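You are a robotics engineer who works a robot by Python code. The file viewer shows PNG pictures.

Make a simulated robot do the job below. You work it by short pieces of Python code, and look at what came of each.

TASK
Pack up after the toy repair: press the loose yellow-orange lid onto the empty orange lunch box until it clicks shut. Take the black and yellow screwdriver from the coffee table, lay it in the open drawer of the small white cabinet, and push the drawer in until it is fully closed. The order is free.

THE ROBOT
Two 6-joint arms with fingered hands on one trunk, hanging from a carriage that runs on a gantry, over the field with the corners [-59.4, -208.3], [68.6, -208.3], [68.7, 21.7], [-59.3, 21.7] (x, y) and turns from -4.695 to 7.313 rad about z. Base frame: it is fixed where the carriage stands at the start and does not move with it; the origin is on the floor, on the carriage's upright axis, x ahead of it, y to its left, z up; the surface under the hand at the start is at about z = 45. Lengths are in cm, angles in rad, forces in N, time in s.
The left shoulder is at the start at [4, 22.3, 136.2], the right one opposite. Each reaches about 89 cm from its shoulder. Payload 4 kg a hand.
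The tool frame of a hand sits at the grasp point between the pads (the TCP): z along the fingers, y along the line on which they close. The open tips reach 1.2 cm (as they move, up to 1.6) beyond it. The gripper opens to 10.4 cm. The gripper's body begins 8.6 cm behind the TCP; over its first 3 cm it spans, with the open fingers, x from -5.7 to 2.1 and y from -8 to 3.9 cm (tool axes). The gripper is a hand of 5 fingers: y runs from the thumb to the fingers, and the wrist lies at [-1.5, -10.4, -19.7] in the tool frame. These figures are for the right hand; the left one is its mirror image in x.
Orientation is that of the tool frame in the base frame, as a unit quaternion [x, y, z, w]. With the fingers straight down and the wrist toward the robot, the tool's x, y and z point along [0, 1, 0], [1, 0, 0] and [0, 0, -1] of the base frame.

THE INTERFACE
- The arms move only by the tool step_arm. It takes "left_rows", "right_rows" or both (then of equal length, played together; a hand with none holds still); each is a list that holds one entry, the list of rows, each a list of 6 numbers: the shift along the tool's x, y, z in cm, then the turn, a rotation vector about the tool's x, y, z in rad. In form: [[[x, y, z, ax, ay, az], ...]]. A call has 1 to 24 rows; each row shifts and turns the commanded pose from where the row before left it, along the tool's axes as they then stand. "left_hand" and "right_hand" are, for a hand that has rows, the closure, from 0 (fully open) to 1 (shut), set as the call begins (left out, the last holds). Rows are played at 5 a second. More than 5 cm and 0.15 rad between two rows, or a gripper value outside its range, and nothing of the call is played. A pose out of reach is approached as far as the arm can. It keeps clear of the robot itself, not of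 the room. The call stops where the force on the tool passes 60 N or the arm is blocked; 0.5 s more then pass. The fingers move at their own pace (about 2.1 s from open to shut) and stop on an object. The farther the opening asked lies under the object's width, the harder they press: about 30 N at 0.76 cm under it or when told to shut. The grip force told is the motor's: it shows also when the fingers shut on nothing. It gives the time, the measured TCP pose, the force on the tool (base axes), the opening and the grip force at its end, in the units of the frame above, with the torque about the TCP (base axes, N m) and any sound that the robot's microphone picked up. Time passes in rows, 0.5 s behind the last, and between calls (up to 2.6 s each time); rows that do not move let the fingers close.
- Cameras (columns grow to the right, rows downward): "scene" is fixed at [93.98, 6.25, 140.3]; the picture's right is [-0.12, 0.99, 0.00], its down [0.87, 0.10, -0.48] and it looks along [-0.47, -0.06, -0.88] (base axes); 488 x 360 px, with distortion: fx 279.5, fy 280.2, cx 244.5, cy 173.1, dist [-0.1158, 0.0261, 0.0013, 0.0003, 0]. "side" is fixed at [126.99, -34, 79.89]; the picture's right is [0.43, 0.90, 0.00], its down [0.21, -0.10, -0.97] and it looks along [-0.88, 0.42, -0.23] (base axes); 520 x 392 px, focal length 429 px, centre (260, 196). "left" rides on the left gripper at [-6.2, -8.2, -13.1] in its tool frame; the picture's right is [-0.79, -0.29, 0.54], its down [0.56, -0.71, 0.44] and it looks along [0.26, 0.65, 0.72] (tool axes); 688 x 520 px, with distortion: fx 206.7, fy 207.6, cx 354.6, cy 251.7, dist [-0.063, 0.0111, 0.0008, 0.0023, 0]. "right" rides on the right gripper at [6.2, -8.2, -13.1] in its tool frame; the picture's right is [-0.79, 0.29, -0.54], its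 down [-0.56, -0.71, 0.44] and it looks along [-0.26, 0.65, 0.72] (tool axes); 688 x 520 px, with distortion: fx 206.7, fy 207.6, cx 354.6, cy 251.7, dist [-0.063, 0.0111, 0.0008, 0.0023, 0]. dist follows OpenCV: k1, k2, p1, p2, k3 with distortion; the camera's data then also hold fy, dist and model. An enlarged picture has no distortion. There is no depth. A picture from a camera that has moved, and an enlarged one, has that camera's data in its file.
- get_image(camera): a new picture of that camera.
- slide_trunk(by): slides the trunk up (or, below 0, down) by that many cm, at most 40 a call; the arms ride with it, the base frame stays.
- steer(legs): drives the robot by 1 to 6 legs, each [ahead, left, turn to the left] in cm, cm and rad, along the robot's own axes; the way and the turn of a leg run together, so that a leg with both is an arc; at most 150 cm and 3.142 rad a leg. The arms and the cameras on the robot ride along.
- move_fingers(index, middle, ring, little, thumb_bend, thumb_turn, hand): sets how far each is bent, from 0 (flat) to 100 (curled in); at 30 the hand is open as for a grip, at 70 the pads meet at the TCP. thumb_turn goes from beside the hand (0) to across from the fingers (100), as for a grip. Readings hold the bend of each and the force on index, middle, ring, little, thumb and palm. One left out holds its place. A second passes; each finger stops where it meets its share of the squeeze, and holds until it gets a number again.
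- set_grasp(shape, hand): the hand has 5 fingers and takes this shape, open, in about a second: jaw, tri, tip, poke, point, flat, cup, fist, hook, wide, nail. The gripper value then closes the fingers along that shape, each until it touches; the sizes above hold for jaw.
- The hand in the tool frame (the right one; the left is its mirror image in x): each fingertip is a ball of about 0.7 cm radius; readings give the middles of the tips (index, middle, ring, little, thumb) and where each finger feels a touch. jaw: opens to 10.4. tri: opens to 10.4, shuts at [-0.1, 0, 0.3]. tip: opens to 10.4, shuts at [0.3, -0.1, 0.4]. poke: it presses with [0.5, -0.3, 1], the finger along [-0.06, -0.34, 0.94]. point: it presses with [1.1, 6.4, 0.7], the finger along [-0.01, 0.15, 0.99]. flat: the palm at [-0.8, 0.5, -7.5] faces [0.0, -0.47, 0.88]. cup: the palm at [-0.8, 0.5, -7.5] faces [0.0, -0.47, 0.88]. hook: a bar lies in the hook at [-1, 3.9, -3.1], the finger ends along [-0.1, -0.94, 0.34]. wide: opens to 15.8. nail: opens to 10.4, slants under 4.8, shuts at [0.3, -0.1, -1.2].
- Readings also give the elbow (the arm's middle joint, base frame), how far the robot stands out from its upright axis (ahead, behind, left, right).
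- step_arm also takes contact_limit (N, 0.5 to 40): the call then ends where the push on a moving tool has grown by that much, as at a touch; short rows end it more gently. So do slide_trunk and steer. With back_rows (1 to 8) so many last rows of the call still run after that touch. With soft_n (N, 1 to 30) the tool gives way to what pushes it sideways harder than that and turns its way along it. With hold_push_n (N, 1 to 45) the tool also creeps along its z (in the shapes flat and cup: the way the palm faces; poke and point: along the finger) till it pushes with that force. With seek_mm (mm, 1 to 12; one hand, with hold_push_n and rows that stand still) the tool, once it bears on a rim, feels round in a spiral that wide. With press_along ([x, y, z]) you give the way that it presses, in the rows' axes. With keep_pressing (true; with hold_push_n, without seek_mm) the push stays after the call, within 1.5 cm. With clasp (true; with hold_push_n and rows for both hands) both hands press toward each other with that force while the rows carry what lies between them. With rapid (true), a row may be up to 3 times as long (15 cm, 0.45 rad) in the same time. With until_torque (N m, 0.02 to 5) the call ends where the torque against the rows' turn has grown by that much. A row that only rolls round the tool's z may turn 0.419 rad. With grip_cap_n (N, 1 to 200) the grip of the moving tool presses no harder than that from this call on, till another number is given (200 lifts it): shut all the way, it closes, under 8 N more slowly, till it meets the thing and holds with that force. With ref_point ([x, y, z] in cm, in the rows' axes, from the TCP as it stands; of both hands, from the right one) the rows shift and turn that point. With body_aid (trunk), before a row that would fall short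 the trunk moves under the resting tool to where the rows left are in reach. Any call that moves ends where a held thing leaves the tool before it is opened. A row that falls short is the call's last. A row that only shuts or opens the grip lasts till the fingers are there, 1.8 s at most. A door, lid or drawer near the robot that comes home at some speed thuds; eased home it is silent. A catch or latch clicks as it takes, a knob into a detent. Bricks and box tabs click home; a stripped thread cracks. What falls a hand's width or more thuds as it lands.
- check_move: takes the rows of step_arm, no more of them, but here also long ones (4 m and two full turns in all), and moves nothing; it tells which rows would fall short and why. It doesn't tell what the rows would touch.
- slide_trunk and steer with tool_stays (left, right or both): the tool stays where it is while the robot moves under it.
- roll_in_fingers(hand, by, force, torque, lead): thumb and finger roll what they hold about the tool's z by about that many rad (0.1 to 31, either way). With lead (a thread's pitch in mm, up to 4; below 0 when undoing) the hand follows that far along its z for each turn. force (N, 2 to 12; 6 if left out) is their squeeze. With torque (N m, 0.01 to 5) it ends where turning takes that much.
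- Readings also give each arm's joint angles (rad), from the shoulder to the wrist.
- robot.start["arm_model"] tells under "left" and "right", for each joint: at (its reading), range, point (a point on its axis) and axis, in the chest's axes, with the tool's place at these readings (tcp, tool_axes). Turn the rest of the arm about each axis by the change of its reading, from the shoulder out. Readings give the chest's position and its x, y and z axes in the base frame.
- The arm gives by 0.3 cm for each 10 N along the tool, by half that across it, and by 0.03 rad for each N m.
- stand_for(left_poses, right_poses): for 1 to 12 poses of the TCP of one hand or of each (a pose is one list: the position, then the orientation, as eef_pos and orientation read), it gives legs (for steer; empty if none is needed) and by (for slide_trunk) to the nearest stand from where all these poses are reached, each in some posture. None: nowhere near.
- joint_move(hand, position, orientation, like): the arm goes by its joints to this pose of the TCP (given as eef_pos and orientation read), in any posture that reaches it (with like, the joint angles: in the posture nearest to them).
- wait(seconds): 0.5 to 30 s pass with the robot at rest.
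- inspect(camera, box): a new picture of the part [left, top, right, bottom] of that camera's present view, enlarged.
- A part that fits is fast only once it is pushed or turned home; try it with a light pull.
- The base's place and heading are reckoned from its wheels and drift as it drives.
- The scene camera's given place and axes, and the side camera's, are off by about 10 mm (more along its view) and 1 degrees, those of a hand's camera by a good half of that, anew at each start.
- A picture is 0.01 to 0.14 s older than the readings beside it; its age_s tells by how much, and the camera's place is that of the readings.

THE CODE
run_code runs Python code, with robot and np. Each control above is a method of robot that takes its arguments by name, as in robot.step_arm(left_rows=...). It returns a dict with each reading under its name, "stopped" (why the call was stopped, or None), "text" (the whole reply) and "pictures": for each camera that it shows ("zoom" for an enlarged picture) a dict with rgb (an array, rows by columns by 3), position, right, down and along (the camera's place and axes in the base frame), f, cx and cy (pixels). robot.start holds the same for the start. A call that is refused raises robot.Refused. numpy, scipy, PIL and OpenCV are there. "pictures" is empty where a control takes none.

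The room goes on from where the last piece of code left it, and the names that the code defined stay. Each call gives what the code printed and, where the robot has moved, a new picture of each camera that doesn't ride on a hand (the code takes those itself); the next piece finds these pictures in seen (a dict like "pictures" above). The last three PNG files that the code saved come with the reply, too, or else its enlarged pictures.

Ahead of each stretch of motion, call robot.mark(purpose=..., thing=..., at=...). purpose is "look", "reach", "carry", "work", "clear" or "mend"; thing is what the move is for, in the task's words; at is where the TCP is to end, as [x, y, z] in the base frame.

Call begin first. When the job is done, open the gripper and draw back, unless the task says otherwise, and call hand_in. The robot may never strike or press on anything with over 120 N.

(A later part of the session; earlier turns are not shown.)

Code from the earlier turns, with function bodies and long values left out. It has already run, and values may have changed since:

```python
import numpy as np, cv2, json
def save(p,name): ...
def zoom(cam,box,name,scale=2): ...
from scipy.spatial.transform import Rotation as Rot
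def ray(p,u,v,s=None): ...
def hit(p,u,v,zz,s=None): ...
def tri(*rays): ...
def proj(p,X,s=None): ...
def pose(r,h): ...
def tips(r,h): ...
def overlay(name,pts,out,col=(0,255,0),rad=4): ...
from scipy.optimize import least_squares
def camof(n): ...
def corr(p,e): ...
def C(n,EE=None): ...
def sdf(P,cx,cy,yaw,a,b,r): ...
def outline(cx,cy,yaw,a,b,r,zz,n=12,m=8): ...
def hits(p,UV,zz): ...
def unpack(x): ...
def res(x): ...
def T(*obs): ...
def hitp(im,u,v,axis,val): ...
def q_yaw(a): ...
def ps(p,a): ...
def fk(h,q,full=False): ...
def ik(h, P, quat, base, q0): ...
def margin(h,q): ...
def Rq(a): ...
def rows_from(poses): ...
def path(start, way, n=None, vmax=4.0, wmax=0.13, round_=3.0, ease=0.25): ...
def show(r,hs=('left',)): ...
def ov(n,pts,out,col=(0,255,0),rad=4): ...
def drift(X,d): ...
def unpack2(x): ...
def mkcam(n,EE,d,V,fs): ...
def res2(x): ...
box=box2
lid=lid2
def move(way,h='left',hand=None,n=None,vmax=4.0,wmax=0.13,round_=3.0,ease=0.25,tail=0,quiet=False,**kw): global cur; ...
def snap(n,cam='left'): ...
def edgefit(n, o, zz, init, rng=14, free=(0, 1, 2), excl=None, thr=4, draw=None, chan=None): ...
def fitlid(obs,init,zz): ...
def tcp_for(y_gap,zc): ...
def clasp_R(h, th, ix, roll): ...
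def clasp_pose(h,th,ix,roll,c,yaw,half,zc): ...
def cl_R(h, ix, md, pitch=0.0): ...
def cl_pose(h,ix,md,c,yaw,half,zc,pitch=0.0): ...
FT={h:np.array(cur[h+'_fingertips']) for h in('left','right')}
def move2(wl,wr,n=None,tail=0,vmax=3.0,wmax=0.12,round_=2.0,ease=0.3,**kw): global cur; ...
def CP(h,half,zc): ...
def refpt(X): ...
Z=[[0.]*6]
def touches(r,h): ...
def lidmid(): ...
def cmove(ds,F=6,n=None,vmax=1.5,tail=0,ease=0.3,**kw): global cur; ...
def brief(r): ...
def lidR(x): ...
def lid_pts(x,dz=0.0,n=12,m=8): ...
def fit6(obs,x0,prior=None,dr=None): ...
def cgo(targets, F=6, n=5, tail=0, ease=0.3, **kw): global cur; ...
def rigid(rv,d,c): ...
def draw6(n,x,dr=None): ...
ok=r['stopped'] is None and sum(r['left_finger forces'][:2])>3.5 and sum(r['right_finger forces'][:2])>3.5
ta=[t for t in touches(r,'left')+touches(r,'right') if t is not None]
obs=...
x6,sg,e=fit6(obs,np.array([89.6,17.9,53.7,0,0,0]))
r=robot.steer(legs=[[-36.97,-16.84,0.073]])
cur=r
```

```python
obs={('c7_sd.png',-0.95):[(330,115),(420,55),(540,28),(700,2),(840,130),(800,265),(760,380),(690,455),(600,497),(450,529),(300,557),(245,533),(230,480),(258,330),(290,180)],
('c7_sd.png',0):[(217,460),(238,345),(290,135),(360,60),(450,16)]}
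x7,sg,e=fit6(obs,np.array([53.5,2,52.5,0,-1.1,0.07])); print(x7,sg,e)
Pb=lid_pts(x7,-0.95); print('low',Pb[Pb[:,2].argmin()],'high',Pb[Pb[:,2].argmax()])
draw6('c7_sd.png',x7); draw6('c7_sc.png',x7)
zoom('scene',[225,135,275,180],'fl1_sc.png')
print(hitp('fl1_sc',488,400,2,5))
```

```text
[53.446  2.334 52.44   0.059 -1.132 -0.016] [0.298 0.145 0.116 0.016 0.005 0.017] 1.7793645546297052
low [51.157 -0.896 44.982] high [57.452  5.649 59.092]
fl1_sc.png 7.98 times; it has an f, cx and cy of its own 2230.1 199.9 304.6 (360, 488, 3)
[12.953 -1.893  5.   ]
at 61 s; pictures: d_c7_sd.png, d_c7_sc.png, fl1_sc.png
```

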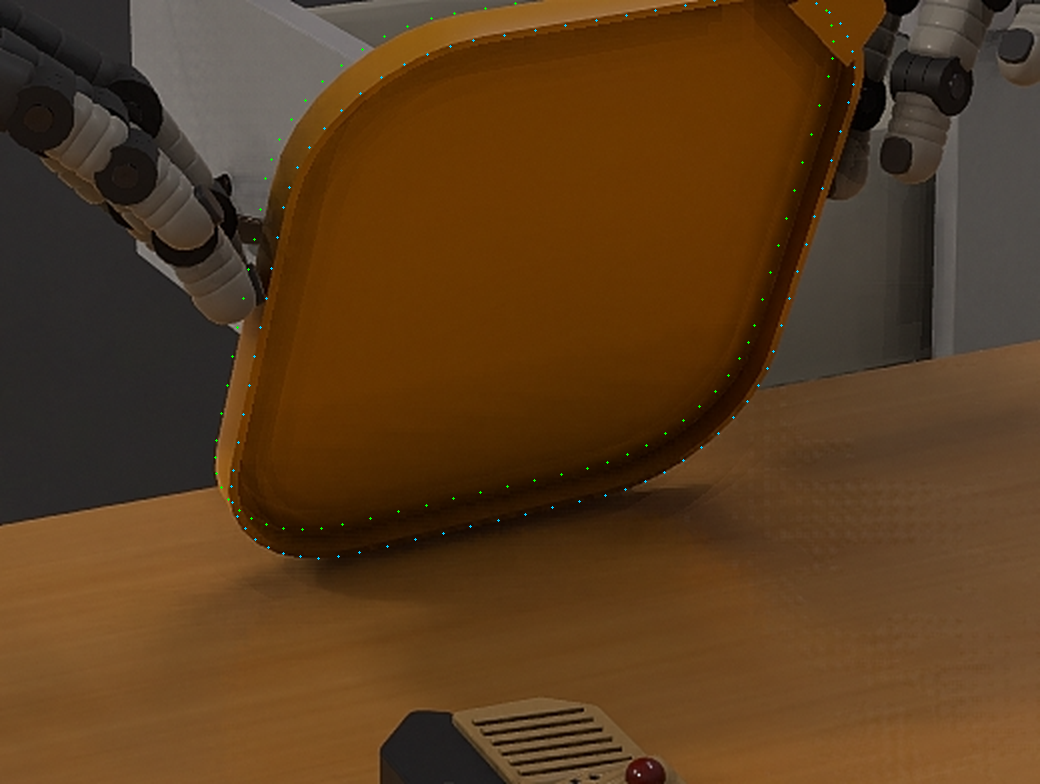

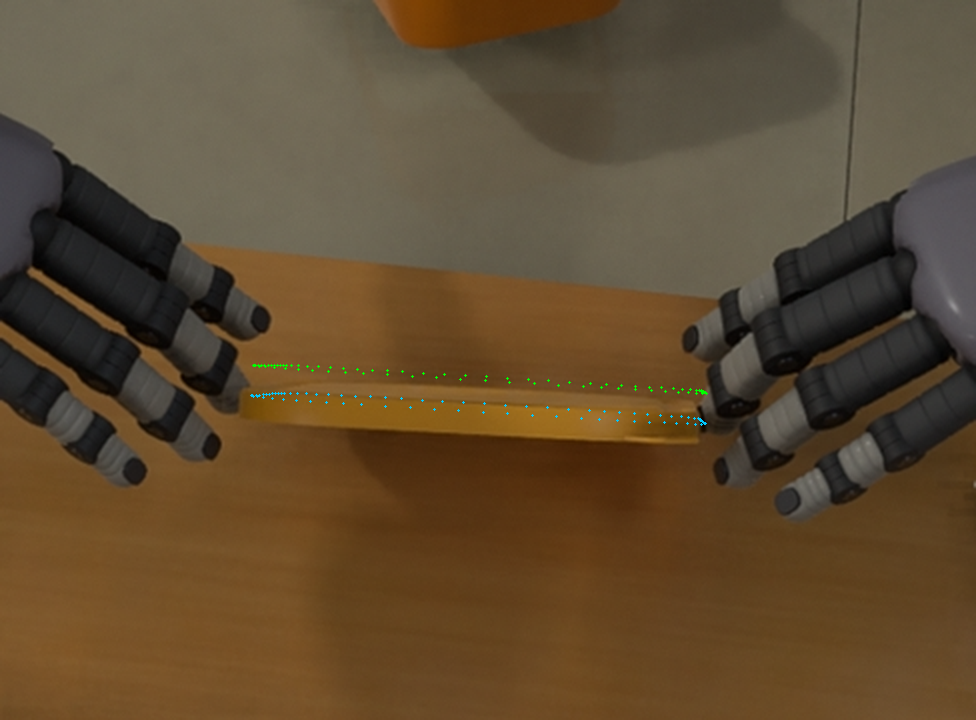

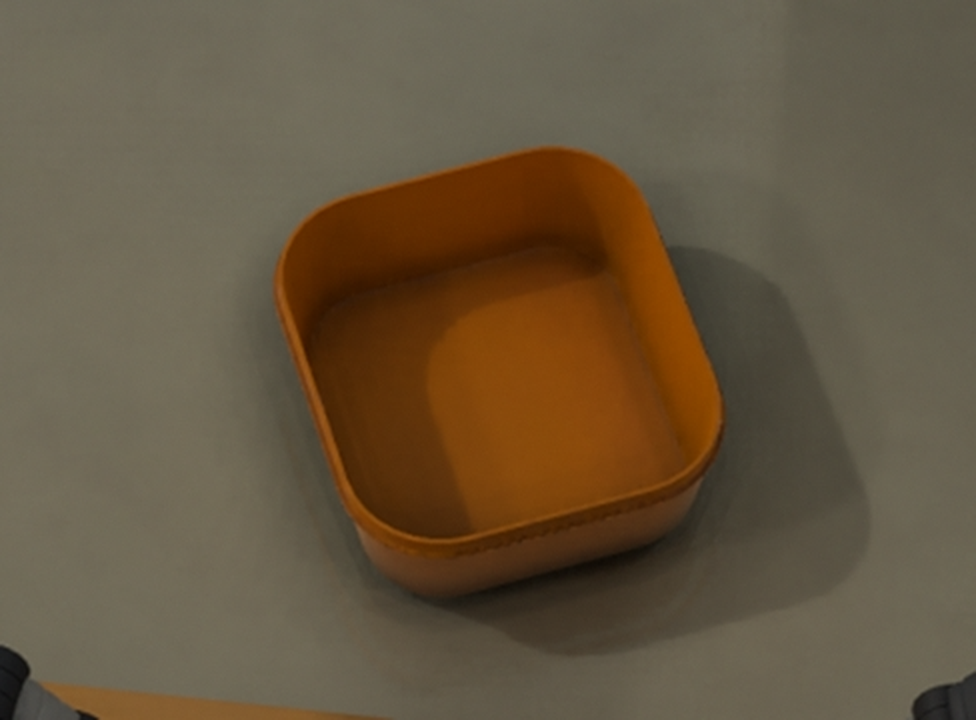

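```python
tg={}
for h in('left','right'):
    p,R=pose(cur,h); m=tips(cur,h)[1]; o=R.inv().apply(m-p); W=[]
    for dx,dy,f,rot in[(2.0,0.8,0.18,0.02),(3.0,2.2,0.53,0.06),(2.8,3.5,1.0,0.12)]:
        Q=Rot.from_euler('y',rot)*R; mm=np.array([m[0]+dx,m[1]+dy,m[2]+(45.98-m[2])*f]); W.append((mm-Q.apply(o),Q))
    tg[h]=W
print(robot.check_move(**{h+'_rows':[rows_from([pose(cur,h)]+tg[h])] for h in tg})['text'])
robot.mark(purpose='mend',thing='yellow-orange lid',at=[float(v) for v in tg['left'][-1][0]])
r=cgo(tg,F=4,n=12,ease=0.25)
zoom('scene',[205,155,305,235],'c8_sc.png')
zoom('side',[205,205,365,315],'c8_sd.png')
```

```text
every row is in reach
left fingertips at the last pose, as now bent (base frame): [[55.0, 12.8, 46.8], [57.2, 13.3, 46.1], [59.4, 14.0, 46.7], [61.7, 15.7, 49.0], [42.7, 23.4, 51.9]]
right fingertips at the last pose, as now bent (base frame): [[55.8, -2.3, 46.8], [58.0, -2.6, 45.8], [60.3, -3.2, 46.5], [62.8, -4.9, 48.7], [44.5, -13.8, 52.3]]
stopped None t 63.5 base [17.38, -1.73, 0.078] chest z 110.33
  left [53.94, 20.29, 45.04] F [-1.0, 5.1, 1.8] None fing [0.0, 4.9, 0.0, 0.0, 0.1, 0.0] touch [None, [56.95, 12.57, 45.69]] tips [[55.05, 12.51, 46.72], [57.06, 13.36, 45.84]]
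  right [55.41, -10.01, 44.97] F [0.4, -5.1, 0.6] None fing [0.0, 5.1, 0.1, 0.0, 0.0, 0.0] touch [None, [57.97, -1.7, 46.13]] tips [[55.93, -2.19, 46.86], [58.24, -2.27, 46.42]]
c8_sc.png 4.47 times; it has an f, cx and cy of its own 1248.3 196.3 81.1 (360, 488, 3)
c8_sd.png 3.25 times; it has an f, cx and cy of its own 1393.6 178.8 -12.0 (392, 520, 3)
at 64 s; pictures: scene, side, c8_sc.png, c8_sd.png
```

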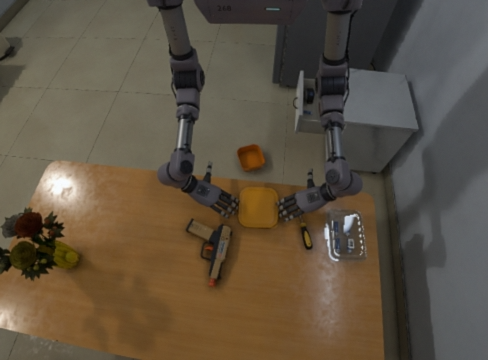

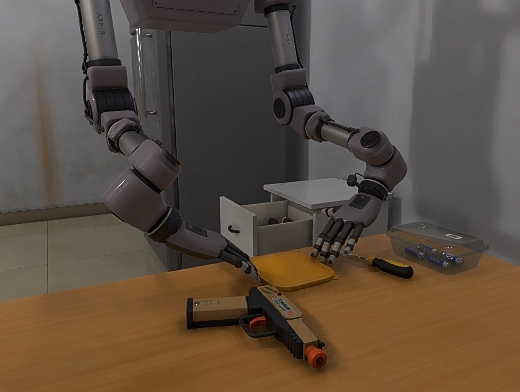

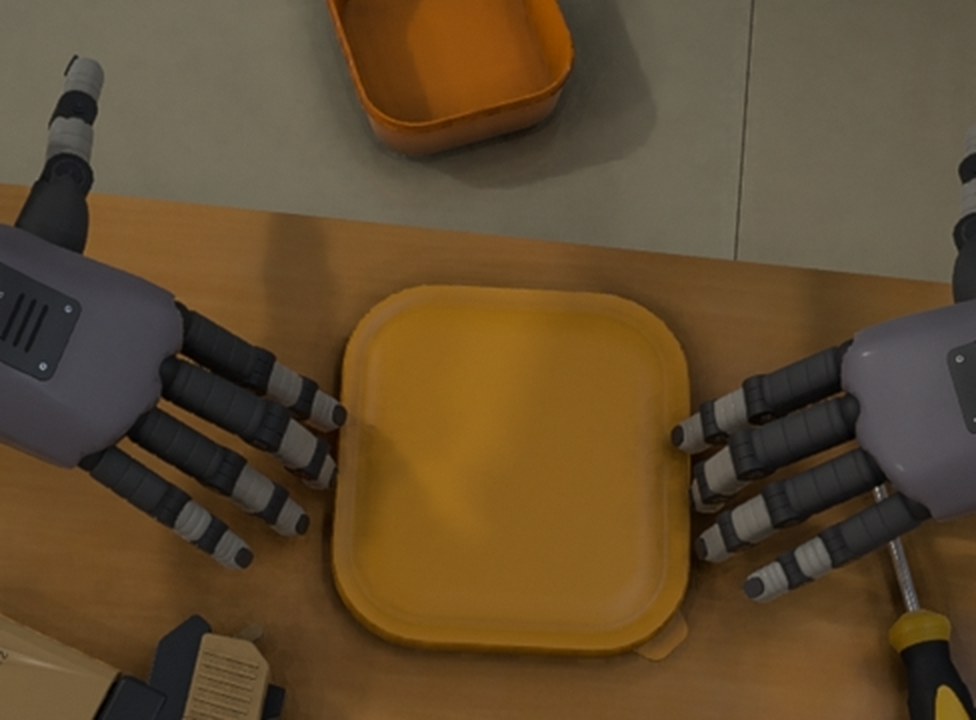

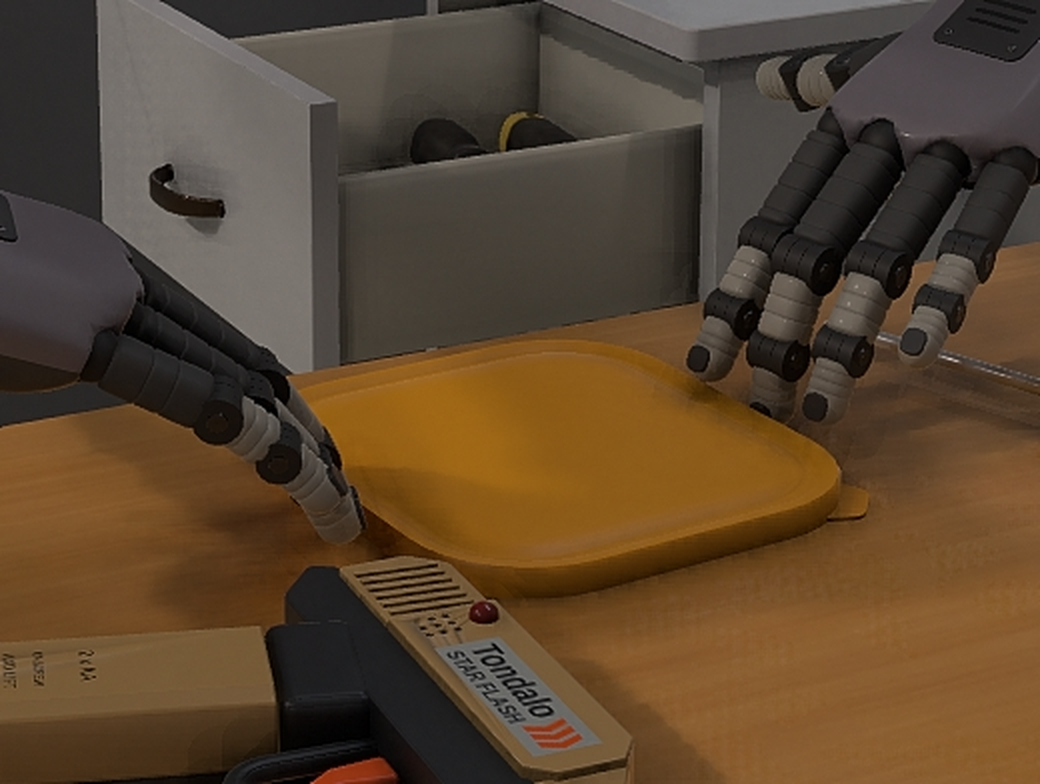

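```python
UV=[(560,147),(620,169),(650,215),(690,315),(719,400),(712,455),(660,492),(550,521),(440,546),(375,525),(342,470),(305,365),(279,280),(300,225),(350,194),(450,171)]
def fitbox(obs,x0,zz,dr=None):
    def f(x): return np.concatenate([sdf(hits(C(n),U,zz),x[0],x[1],x[2],*box[3:6]) for n,U in obs.items()])/0.05
    s=least_squares(f,x0,loss='soft_l1'); return s.x,np.sqrt(np.mean(s.fun**2))*.05
print(fitbox({'fl1_sc.png':UV},[11,-2,0.4],5.6),fitbox({'fl1_sc.png':UV},[11,-2,0.4+np.pi/2],5.6))
print('lid',fitlid({'c8_sc.png':[(430,285),(520,289),(610,294),(670,330),(690,400),(690,540),(670,610),(600,644),(500,641),(410,634),(350,595),(334,520),(341,380),(365,318)]},np.r_[56,5,0.07,lid[3:]],46.0))
bx,_=fitbox({'fl1_sc.png':UV},[11,-2,0.4],5.6)
def wall_pose(c,yaw,zz):
    n=np.array([-np.sin(yaw),np.cos(yaw),0]); return np.array([c[0],c[1],zz])-n*6.65,Rq(90+np.degrees(yaw))
q0=np.array(cur['right_joint angles'])
for base in [(17.4,-1.7,0.078,84),(17.4,-1.7,0.078,86),(10,2,0.078,84),(22,6,0.1,84)]:
    for zz in (2.8,10):
        P_,R_=wall_pose(bx[:2],bx[2],zz); q,e,pts=ik('right',P_,R_.as_quat(),base,q0); print(base,zz,P_,q,round(e,2),pts[3],pts[5])
for base in [(17.4,-1.7,0.078,104),(22,4.5,0.078,104),(24,7,0.078,104),(24,4,0.15,104),(26,8,0.078,106)]:
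    for zz in (47.8,55):
        P_,R_=wall_pose([75.5,9.5],0.08,zz); q,e,pts=ik('right',P_,R_.as_quat(),base,q0); print(base,zz,P_,q,round(e,2),pts[3],pts[5])
```

```text
(array([10.872, -1.752,  0.409]), np.float64(0.047647655302310035)) (array([10.895, -1.729,  1.842]), np.float64(0.5908194747946038))
lid (array([56.525,  5.746,  0.06 ]), np.float64(0.0534008759259228))
(17.4, -1.7, 0.078, 84) 2.8 [13.517 -7.854  2.8  ] [-0.492 -0.222  0.     1.01   0.525 -0.859 -2.398] 0.0 [  9.389 -17.08   52.984] [ 19.042 -16.835  22.522]
(17.4, -1.7, 0.078, 84) 10 [13.517 -7.854 10.   ] [-0.719 -0.295  0.     1.454  0.388 -1.074 -2.312] 0.0 [  3.005 -15.148  57.226] [ 19.042 -16.835  29.722]
(17.4, -1.7, 0.078, 86) 2.8 [13.517 -7.854  2.8  ] [-0.4   -0.204  0.     0.831  0.592 -0.781 -2.458] 0.0 [ 12.278 -17.474  53.782] [ 19.042 -16.835  22.522]
(17.4, -1.7, 0.078, 86) 10 [13.517 -7.854 10.   ] [-0.665 -0.273  0.     1.348  0.418 -1.02  -2.325] 0.0 [  4.405 -15.775  58.045] [ 19.042 -16.835  29.722]
(10, 2, 0.078, 84) 2.8 [13.517 -7.854  2.8  ] [-0.389 -0.146  0.     1.047  0.561 -0.99  -2.334] 0.0 [  5.253 -15.715  51.349] [ 19.042 -16.835  22.522]
(10, 2, 0.078, 84) 10 [13.517 -7.854 10.   ] [-0.594 -0.196  0.     1.488  0.452 -1.207 -2.222] 0.0 [ -1.138 -14.501  54.34 ] [ 19.042 -16.835  29.722]
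(22, 6, 0.1, 84) 2.8 [13.517 -7.854  2.8  ] [-0.581 -0.079  0.     1.042  0.743 -0.856 -2.525] 0.0 [ 11.72  -14.697  53.661] [ 19.042 -16.835  22.522]
(22, 6, 0.1, 84) 10 [13.517 -7.854 10.   ] [-0.817 -0.114  0.     1.488  0.613 -1.028 -2.373] 0.0 [  5.076 -14.176  58.39 ] [ 19.042 -16.835  29.722]
(17.4, -1.7, 0.078, 104) 47.8 [76.031  2.871 47.8  ] [ 0.909 -0.259  0.     0.273  0.53  -1.094 -1.598] 1.58 [ 50.451 -12.654  85.931] [76.65  -7.779 68.288]
(17.4, -1.7, 0.078, 104) 55 [76.031  2.871 55.   ] [ 0.788 -0.285  0.     0.715  0.439 -1.406 -1.428] 0.0 [ 47.839 -11.981  82.853] [78.357 -7.415 74.721]
(22, 4.5, 0.078, 104) 47.8 [76.031  2.871 47.8  ] [ 0.574 -0.197  0.     0.887  0.483 -1.418 -1.533] 0.0 [48.004 -9.074 77.306] [78.357 -7.415 67.521]
(22, 4.5, 0.078, 104) 55 [76.031  2.871 55.   ] [ 0.526 -0.228  0.     1.195  0.447 -1.648 -1.411] 0.0 [46.502 -8.165 76.518] [78.357 -7.415 74.721]
(24, 7, 0.078, 104) 47.8 [76.031  2.871 47.8  ] [ 0.472 -0.168  0.     1.064  0.496 -1.501 -1.525] 0.0 [47.343 -7.784 75.153] [78.357 -7.415 67.521]
(24, 7, 0.078, 104) 55 [76.031  2.871 55.   ] [ 0.445 -0.194  0.     1.334  0.474 -1.714 -1.407] 0.0 [46.432 -6.945 74.832] [78.357 -7.415 74.721]
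(24, 4, 0.15, 104) 47.8 [76.031  2.871 47.8  ] [ 0.431 -0.158  0.     1.131  0.499 -1.485 -1.464] 0.0 [47.236 -9.581 74.383] [78.357 -7.415 67.521]
(24, 4, 0.15, 104) 55 [76.031  2.871 55.   ] [ 0.411 -0.184  0.     1.389  0.475 -1.694 -1.348] 0.0 [46.462 -8.805 74.193] [78.358 -7.415 74.721]
(26, 8, 0.078, 106) 47.8 [76.031  2.871 47.8  ] [ 0.409 -0.154  0.     1.101  0.505 -1.486 -1.55 ] 0.0 [47.557 -7.381 75.999] [78.357 -7.415 67.521]
(26, 8, 0.078, 106) 55 [76.031  2.871 55.   ] [ 0.376 -0.181  0.     1.379  0.481 -1.7   -1.431] 0.0 [46.449 -6.551 75.629] [78.357 -7.415 74.721]
at 64 s; pictures: none, as the robot has not moved
```

```python
def emu(P,R,base):
    # world pose at another stand -> the same body-relative pose at the present stand
    b=cur['robot x, y, heading']; cz=cur['chest position'][2]
    Q=Rot.from_euler('z',b[2]-base[2])
    return Q.apply(np.array(P)-[base[0],base[1],base[3]])+[b[0],b[1],cz],Q*R
def chk(base,**hs):
    a={h+'_rows':[rows_from([pose(cur,h)]+[emu(P,R,base) for P,R in W])] for h,W in hs.items()}
    return [l[:260] for l in robot.check_move(**a)['text'].split('\n') if 'fingertips' not in l]
B=(24,5.5,0.078)
print(chk(B+(84,),right=[(np.array([35,-15,22.]),Rq(100)),wall_pose(bx[:2],bx[2],12),wall_pose(bx[:2],bx[2],2.8),wall_pose(bx[:2],bx[2],5)]))
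print(chk(B+(104,),right=[wall_pose(bx[:2],bx[2],25),(np.array([27,-7,42.]),Rq(105)),(np.array([40,-5,53.]),Rq(100)),(np.array([58,-1,54.]),Rq(97)),wall_pose([75.5,9.5],0.08,53),wall_pose([75.5,9.5],0.08,47.6)]))
pl_,Rl_=pose(cur,'left')
for cz in (84,104):
    print(ik('left',pl_+[6.6,9.2,9],Rl_.as_quat(),B+(cz,),np.array(cur['left_joint angles'])))
    print(chk(B+(cz,),left=[(pl_+[6.6,9.2,9],Rl_)]))
print(chk(B+(104,),**{h:[cl_pose(h,FT[h][0],FT[h][1],c,y,8.0,zc,0.13) for c,y,zc in [([55.5,5.75],.06,45.7),([55.5,5.75],.06,54),([74.5,9.5],.08,54),([74.5,9.5],.08,50.5)]] for h in('left','right')}))
```

```text
['every row is in reach']
["right hand would fall short: row 2, 3, 4, 5, 6 (row 2: the arm would meet the robot's body; short by 3.3 cm and 0.017 rad; another posture of the arm reaches the last pose; with body_aid the robot looks for a place from which the rows are in reach)"]
(array([ 0.152,  0.531,  0.   ,  2.325,  1.343, -1.778, -0.55 ]), np.float64(1.4750214569909438e-13), array([[26.8  , 21.005, 84.   ],
       [26.25 , 28.044, 84.   ],
       [27.182, 33.363, 75.198],
       [32.355, 46.005, 55.129],
       [41.08 , 44.366, 60.417],
       [59.17 , 41.953, 72.557],
       [60.086, 38.34 , 68.515]]))
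['every row is in reach']
(array([-0.033,  0.248,  0.   ,  1.901,  0.977, -1.617, -1.131]), np.float64(6.382866445351407e-14), array([[ 26.8  ,  21.005, 104.   ],
       [ 26.25 ,  28.044, 104.   ],
       [ 25.724,  30.548,  93.996],
       [ 27.529,  36.627,  70.562],
       [ 37.838,  37.345,  70.551],
       [ 59.173,  41.952,  72.559],
       [ 60.086,  38.34 ,  68.515]]))
['every row is in reach']
['every row is in reach']
at 64 s; pictures: scene, side
```

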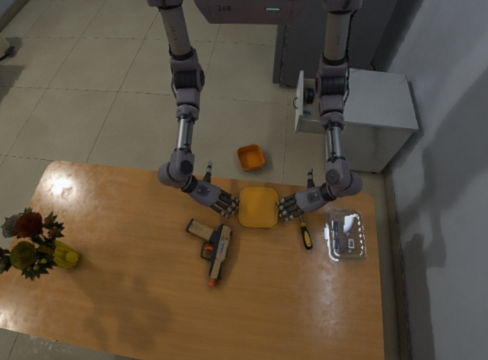

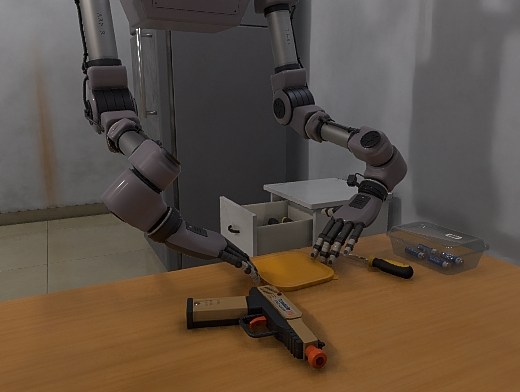

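```python
pl_,Rl_=pose(cur,'left'); pr_,Rr_=pose(cur,'right')
Pw,Rw=wall_pose(bx[:2],bx[2],11.0); Pe,Re=emu(Pw,Rw,B+(84.3,)); print(Pe)
robot.mark(purpose='clear',thing='yellow-orange lid',at=[float(v) for v in pl_+[0,2,9]])
r=move2([(pl_+[0,1.3,0.4],Rl_),(pl_+[0,2,4],Rl_),(pl_+[0,2,9],Rl_)],[(pr_+[0,-1.3,0.4],Rr_),(pr_+[-0.5,-2,3],Rr_),(pr_+[-4,-2.5,5],Rr_)],n=7,vmax=1.5,round_=1.0)
robot.mark(purpose='mend',thing='orange lunch box',at=[float(v) for v in Pw])
pr_,Rr_=pose(cur,'right')
way=[(np.array([34,-14,49.]),Rq(92)),(Pe,Re)]
print(robot.check_move(right_rows=[rows_from(path(pose(cur,'right'),way,round_=8))])['text'])
r=move(way,h='right',round_=8)
r=robot.set_grasp(shape='tri',hand='right'); cur=r
r=robot.steer(legs=[[7.14,6.67,0]]); cur=r; show(r,('left','right'))
```

```text
[  6.897 -15.084  37.03 ]
7 rows
stopped: None | t 66.0 | base [17.39, -1.73, 0.078] chest [17.65, -1.58, 110.33]
left {'eef_pos': [53.9, 22.36, 54.15], 'orientation': [0.988, 0.147, -0.013, 0.05], 'wrist_force': [0.1, 0.8, 0.1], 'torque': [-0.02, 0.01, 0.01], 'grip_width': 15.49, 'grasp_force': 0.1, 'shape': 'fingers', 'bend': [15.0, 15.0, 15.0, 3.0, 0.0, 14.0], 'finger forces': [0.1, 0.1, 0.0, 0.0, 0.0, 0.0], 'fingertips': [[-1.26, 7.89, -0.85], [0.95, 8.43, -0.29], [3.3, 8.04, -0.87], [5.98, 7.24, -3.29], [-10.25, -5.29, -6.76]], 'joint angles': [-0.035, 0.202, 0.0, 1.712, 0.93, -1.515, -1.292], 'elbow': [21.43, 27.96, 76.63]}
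right {'eef_pos': [51.24, -12.38, 49.99], 'orientation': [0.108, 0.991, 0.07, -0.028], 'wrist_force': [0.4, -0.5, 0.4], 'torque': [0.02, -0.02, 0.04], 'grip_width': 15.59, 'grasp_force': 0.0, 'shape': 'fingers', 'bend': [15.0, 15.0, 15.0, 6.0, 1.0, 10.0], 'finger forces': [0.1, 0.0, 0.0, 0.0, 0.1, 0.0], 'fingertips': [[1.32, 7.92, -0.74], [-0.96, 8.45, -0.33], [-3.28, 8.0, -0.79], [-5.89, 7.18, -3.3], [10.36, -4.85, -7.49]], 'joint angles': [-0.176, -0.009, 0.0, 1.728, 0.766, -1.408, -1.33], 'elbow': [20.13, -23.29, 76.11]}
left joints allow a turn about the tool's z of [0.698, -1.396]
right joints allow a turn about the tool's z of [0.698, -1.047]
every row is in reach
right fingertips at the last pose, as now bent (base frame): [[2.6, -8.4, 37.9], [4.5, -7.0, 37.4], [6.8, -6.5, 37.9], [9.5, -6.2, 40.4], [-0.6, -23.8, 44.4]]
16 rows
stopped: None | t 69.7 | base [17.39, -1.73, 0.078] chest [17.65, -1.58, 110.33]
right {'eef_pos': [7.05, -15.29, 36.9], 'orientation': [-0.202, 0.979, 0.003, 0.0], 'wrist_force': [0.4, 0.1, -0.2], 'torque': [-0.02, -0.01, 0.01], 'grip_width': 15.59, 'grasp_force': 0.1, 'shape': 'fingers', 'bend': [15.0, 15.0, 15.0, 6.0, 1.0, 10.0], 'finger forces': [0.1, 0.0, 0.0, 0.1, 0.0, 0.0], 'fingertips': [[1.32, 7.92, -0.74], [-0.96, 8.45, -0.33], [-3.28, 8.0, -0.79], [-5.89, 7.18, -3.3], [10.36, -4.85, -7.49]], 'joint angles': [-0.855, -0.12, 0.0, 1.503, 0.609, -1.025, -2.409], 'elbow': [-0.77, -21.28, 85.68]}
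right joints allow a turn about the tool's z of [1.571, -0.175]
stopped: None | t 72.3 | base [24.06, 5.43, 0.075] chest [24.28, 5.53, 110.4]
left {'eef_pos': [60.29, 29.33, 53.99], 'orientation': [0.988, 0.147, -0.014, 0.051], 'wrist_force': [-0.7, -0.3, 0.4], 'torque': [-0.02, 0.0, -0.02], 'grip_width': 15.49, 'grasp_force': 0.0, 'shape': 'fingers', 'bend': [15.0, 15.0, 15.0, 1.0, 0.0, 14.0], 'finger forces': [0.1, 0.0, 0.0, 0.1, 0.0, 0.0], 'fingertips': [[-1.26, 7.89, -0.85], [0.95, 8.43, -0.29], [3.3, 8.04, -0.87], [5.87, 7.23, -3.41], [-10.25, -5.29, -6.76]], 'joint angles': [-0.033, 0.202, 0.0, 1.71, 0.93, -1.513, -1.292], 'elbow': [27.89, 35.15, 76.34]}
right {'eef_pos': [13.41, -8.15, 37.04], 'orientation': [-0.202, 0.979, 0.002, -0.001], 'wrist_force': [0.3, -1.2, -0.1], 'torque': [0.02, -0.02, 0.01], 'grip_width': 10.22, 'grasp_force': 0.0, 'shape': 'tri', 'bend': [30.0, 30.0, 95.0, 96.0, 30.0, 97.0], 'finger forces': [0.1, 0.0, 0.0, 0.0, 0.0, 0.0], 'fingertips': [[1.21, 5.8, 0.36], [-0.98, 5.79, 0.4], [-2.69, -0.77, -5.57], [-4.15, -0.92, -6.17], [0.0, -5.94, 0.25]], 'joint angles': [-0.855, -0.12, 0.0, 1.503, 0.607, -1.026, -2.407], 'elbow': [5.82, -14.02, 85.63]}
at 72 s; pictures: scene, side
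```

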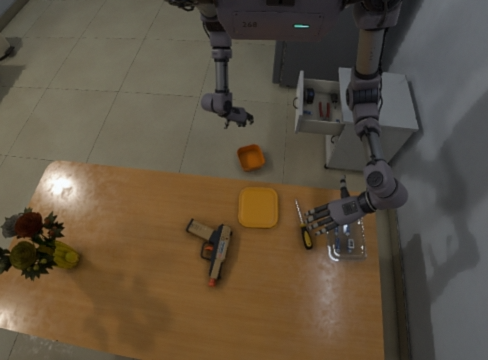

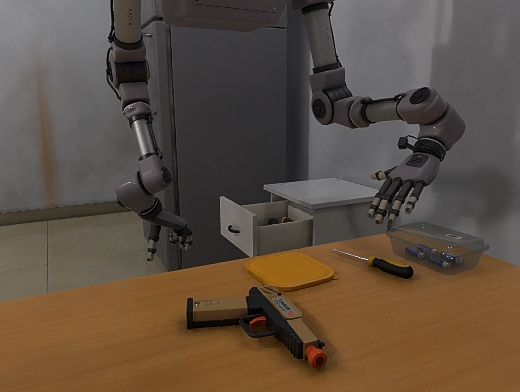

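```python
robot.mark(purpose='mend',thing='orange lunch box',at=[13.5,-7.9,11])
r=robot.slide_trunk(by=-26,tool_stays='left'); cur=r; show(r,('left','right'))
snap('f1_R.png','right')
pz=C('f1_R.png'); U=proj(pz,outline(*bx,*box[3:6],5.6)); print(U.min(0)/2,U.max(0)/2)
lo=np.maximum(U.min(0)/2-25,0);hi=np.minimum(U.max(0)/2+25,[688,520])
zoom('right',[int(lo[0]),int(lo[1]),int(hi[0]),int(hi[1])],'f2_R.png')
ov('f2_R.png',outline(*bx,*box[3:6],5.6),'f2o.png',rad=2)
```

```text
stopped: None | t 76.9 | base [24.07, 5.44, 0.075] chest [24.18, 5.66, 84.53]
left {'eef_pos': [60.33, 29.52, 54.13], 'orientation': [0.988, 0.147, -0.014, 0.05], 'wrist_force': [-0.4, -0.5, 0.6], 'torque': [0.03, -0.02, 0.0], 'grip_width': 15.49, 'grasp_force': 0.1, 'shape': 'fingers', 'bend': [15.0, 15.0, 15.0, 4.0, 0.0, 14.0], 'finger forces': [0.0, 0.0, 0.0, 0.0, 0.0, 0.0], 'fingertips': [[-1.26, 7.89, -0.85], [0.95, 8.43, -0.29], [3.3, 8.04, -0.87], [5.94, 7.21, -3.12], [-10.25, -5.29, -6.76]], 'joint angles': [0.133, 0.539, 0.0, 2.335, 1.339, -1.765, -0.555], 'elbow': [31.7, 46.25, 55.8]}
right {'eef_pos': [13.53, -7.91, 11.01], 'orientation': [-0.202, 0.979, 0.002, -0.001], 'wrist_force': [0.8, 0.9, 0.5], 'torque': [-0.04, -0.03, -0.01], 'grip_width': 10.22, 'grasp_force': 0.0, 'shape': 'tri', 'bend': [30.0, 30.0, 95.0, 96.0, 30.0, 97.0], 'finger forces': [0.0, 0.0, 0.0, 0.0, 0.0, 0.0], 'fingertips': [[1.21, 5.8, 0.36], [-0.98, 5.79, 0.4], [-2.69, -0.77, -5.57], [-4.15, -0.92, -6.17], [0.0, -5.94, 0.25]], 'joint angles': [-0.852, -0.12, 0.0, 1.496, 0.609, -1.023, -2.409], 'elbow': [6.0, -13.8, 59.59]}
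[260.76  203.837] [399.45  351.003]
f2_R.png 2.52 times; it has an f, cx and cy of its own 520.1 412.3 190.8 (516, 688, 3)
at 77 s; pictures: scene, side, f1_R.png, f2_R.png, f2o.png
```

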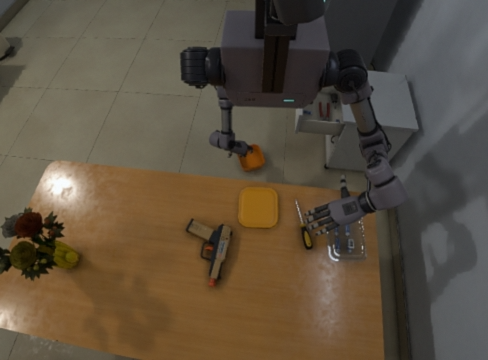

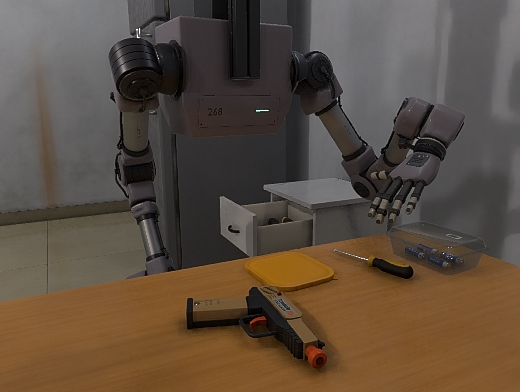

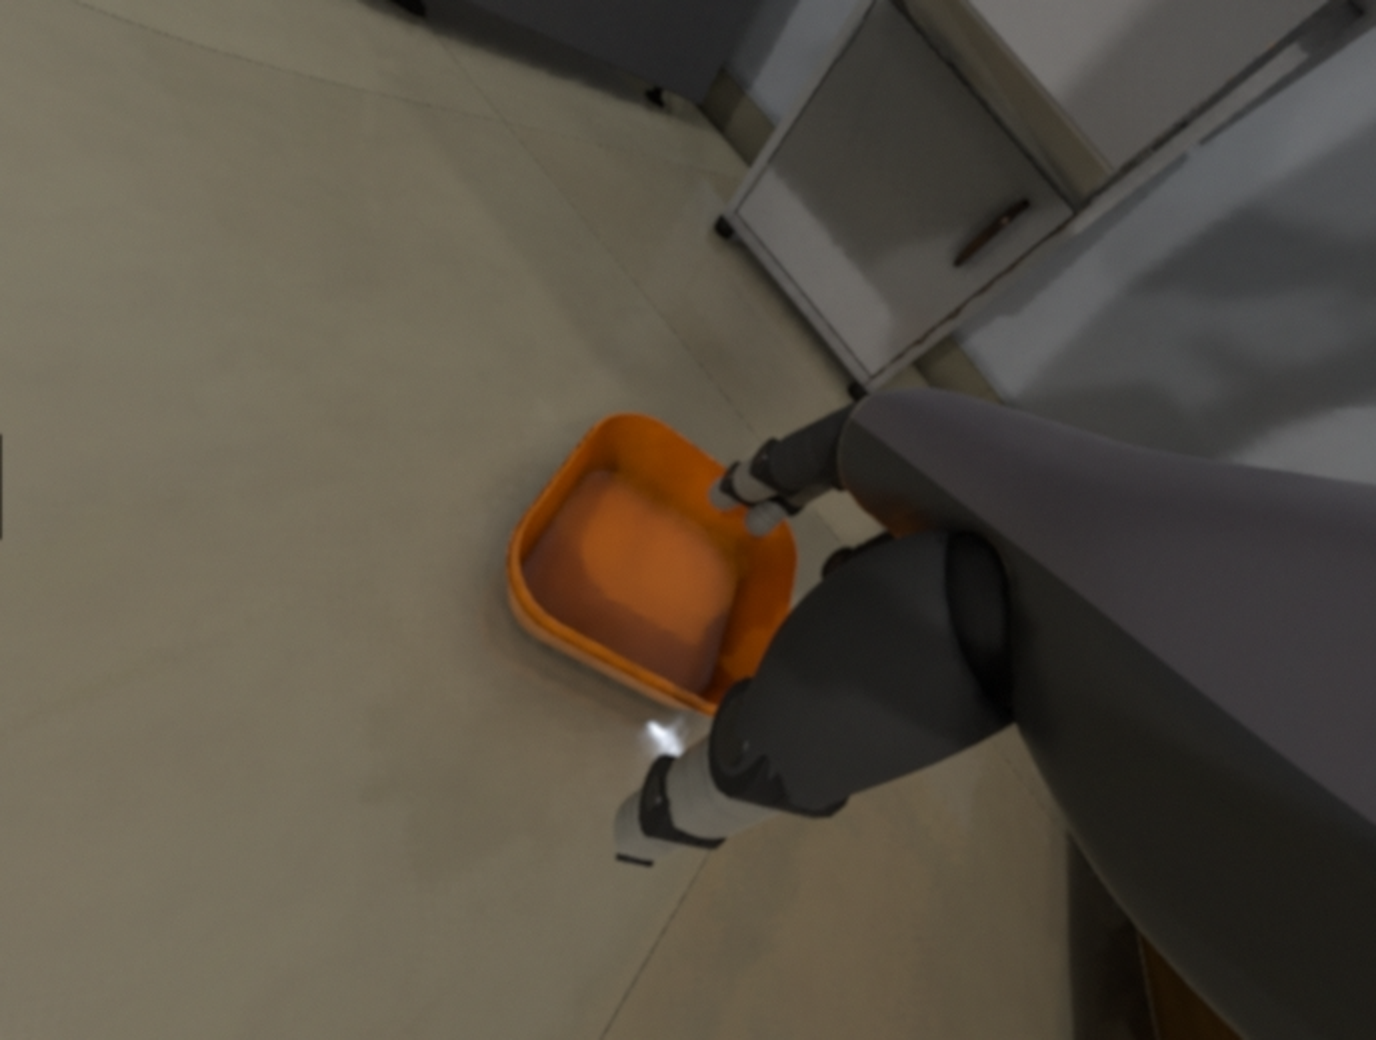

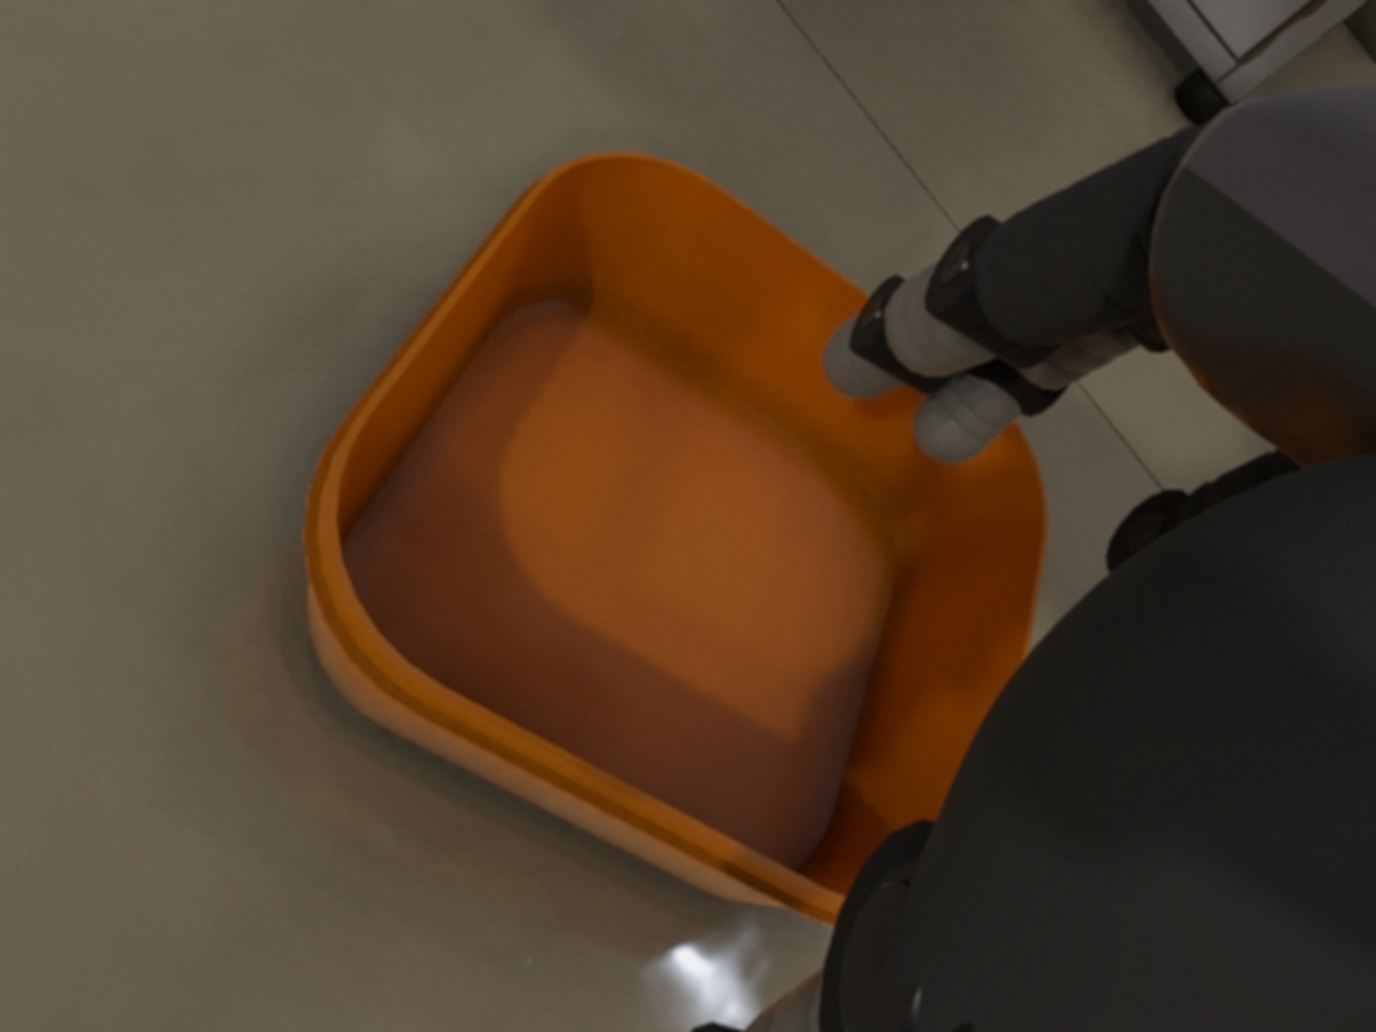

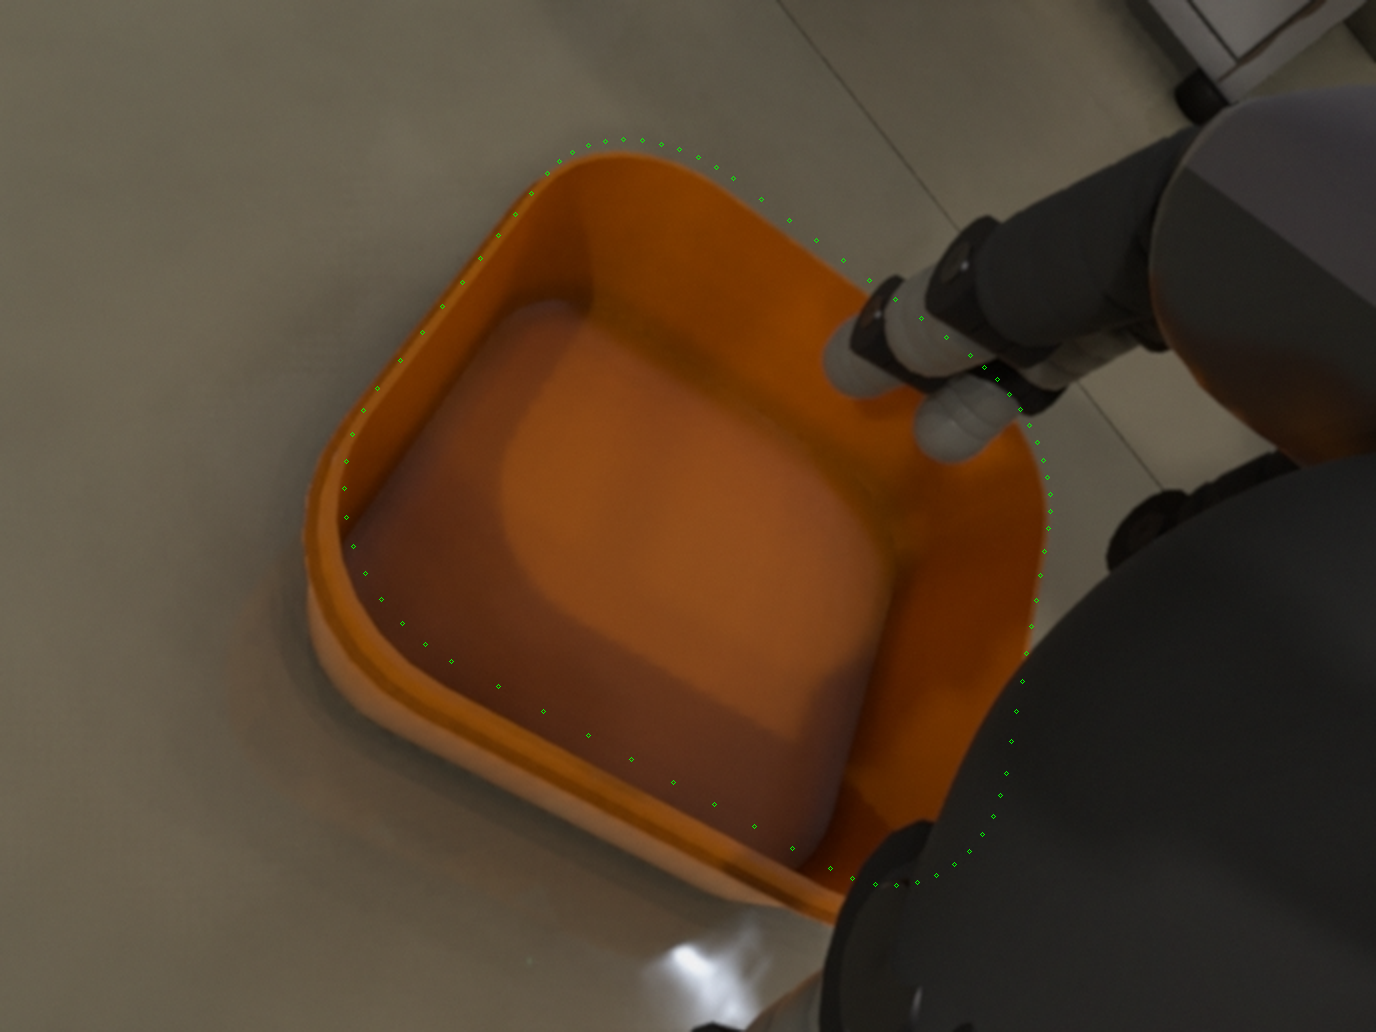

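```python
UV=[(620,152),(690,171),(780,232),(850,284),(1030,447),(1047,520),(1035,620),(540,184),(460,283),(380,385),(327,460),(322,550),(360,635),(420,690),(600,790),(780,885)]
b2,e=fitbox({'f2_R.png':UV},bx,5.6); print(b2,e)
Pw,Rw=wall_pose(b2[:2],b2[2],3.8); print(Pw)
robot.mark(purpose='mend',thing='orange lunch box',at=[float(v) for v in Pw])
r=move([(Pw+[0,0,3.5],Rw),(Pw,Rw)],h='right',hand=0.5,vmax=1.6,round_=1.5,ease=0.3)
r=robot.step_arm(right_rows=[Z*5],right_hand=1.0,grip_cap_n=20); cur=r; show(r,('right',))
zoom('right',[200,160,480,420],'f3_R.png')
```

```text
[11.117 -2.333  0.402] 0.04791727284822858
[13.716 -8.454  3.8  ]
7 rows
stopped: None | t 78.7 | base [24.07, 5.44, 0.075] chest [24.2, 5.65, 84.53]
right {'eef_pos': [13.75, -8.47, 3.76], 'orientation': [-0.198, 0.98, 0.003, 0.0], 'wrist_force': [-0.6, 0.5, 0.1], 'torque': [0.02, 0.0, -0.01], 'grip_width': 5.26, 'grasp_force': 0.0, 'shape': 'tri', 'bend': [50.0, 50.0, 95.0, 96.0, 50.0, 100.0], 'finger forces': [0.0, 0.0, 0.0, 0.1, 0.0, 0.0], 'fingertips': [[0.71, 3.29, 0.38], [-1.02, 3.31, 0.36], [-2.69, -0.77, -5.57], [-4.15, -0.92, -6.17], [-0.01, -3.5, 0.28]], 'joint angles': [-0.613, -0.073, 0.0, 1.058, 0.754, -0.855, -2.555], 'elbow': [12.33, -15.12, 54.82]}
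right joints allow a turn about the tool's z of [1.222, -0.524]
stopped: None | t 81.8 | base [24.07, 5.44, 0.075] chest [24.18, 5.66, 84.52]
right {'eef_pos': [13.74, -8.45, 3.77], 'orientation': [-0.199, 0.98, 0.004, -0.001], 'wrist_force': [-0.6, 0.4, 0.3], 'mean force': [0.0, -0.11, 0.11], 'torque': [0.03, 0.01, -0.01], 'grip_width': 0.02, 'grasp_force': 19.2, 'shape': 'tri', 'bend': [70.0, 71.0, 100.0, 100.0, 68.0, 100.0], 'finger forces': [13.5, 5.6, 0.1, 0.0, 19.1, 0.0], 'fingertips': [[0.62, 0.25, 0.4], [-0.9, 0.31, 0.26], [-2.67, -0.58, -6.37], [-4.17, -0.93, -6.85], [-0.09, -0.94, 0.25]], 'touch': [[0.48, -0.22, 0.43], [-1.08, -0.23, 0.2], None, None, [0.05, -0.41, 0.23]], 'joint angles': [-0.613, -0.073, 0.0, 1.058, 0.754, -0.859, -2.553], 'elbow': [12.33, -15.12, 54.82]}
right joints allow a turn about the tool's z of [1.222, -0.524]
f3_R.png 1.87 times; it has an f, cx and cy of its own 386.5 376.5 179.8 (516, 688, 3)
at 82 s; pictures: scene, side, f3_R.png
```

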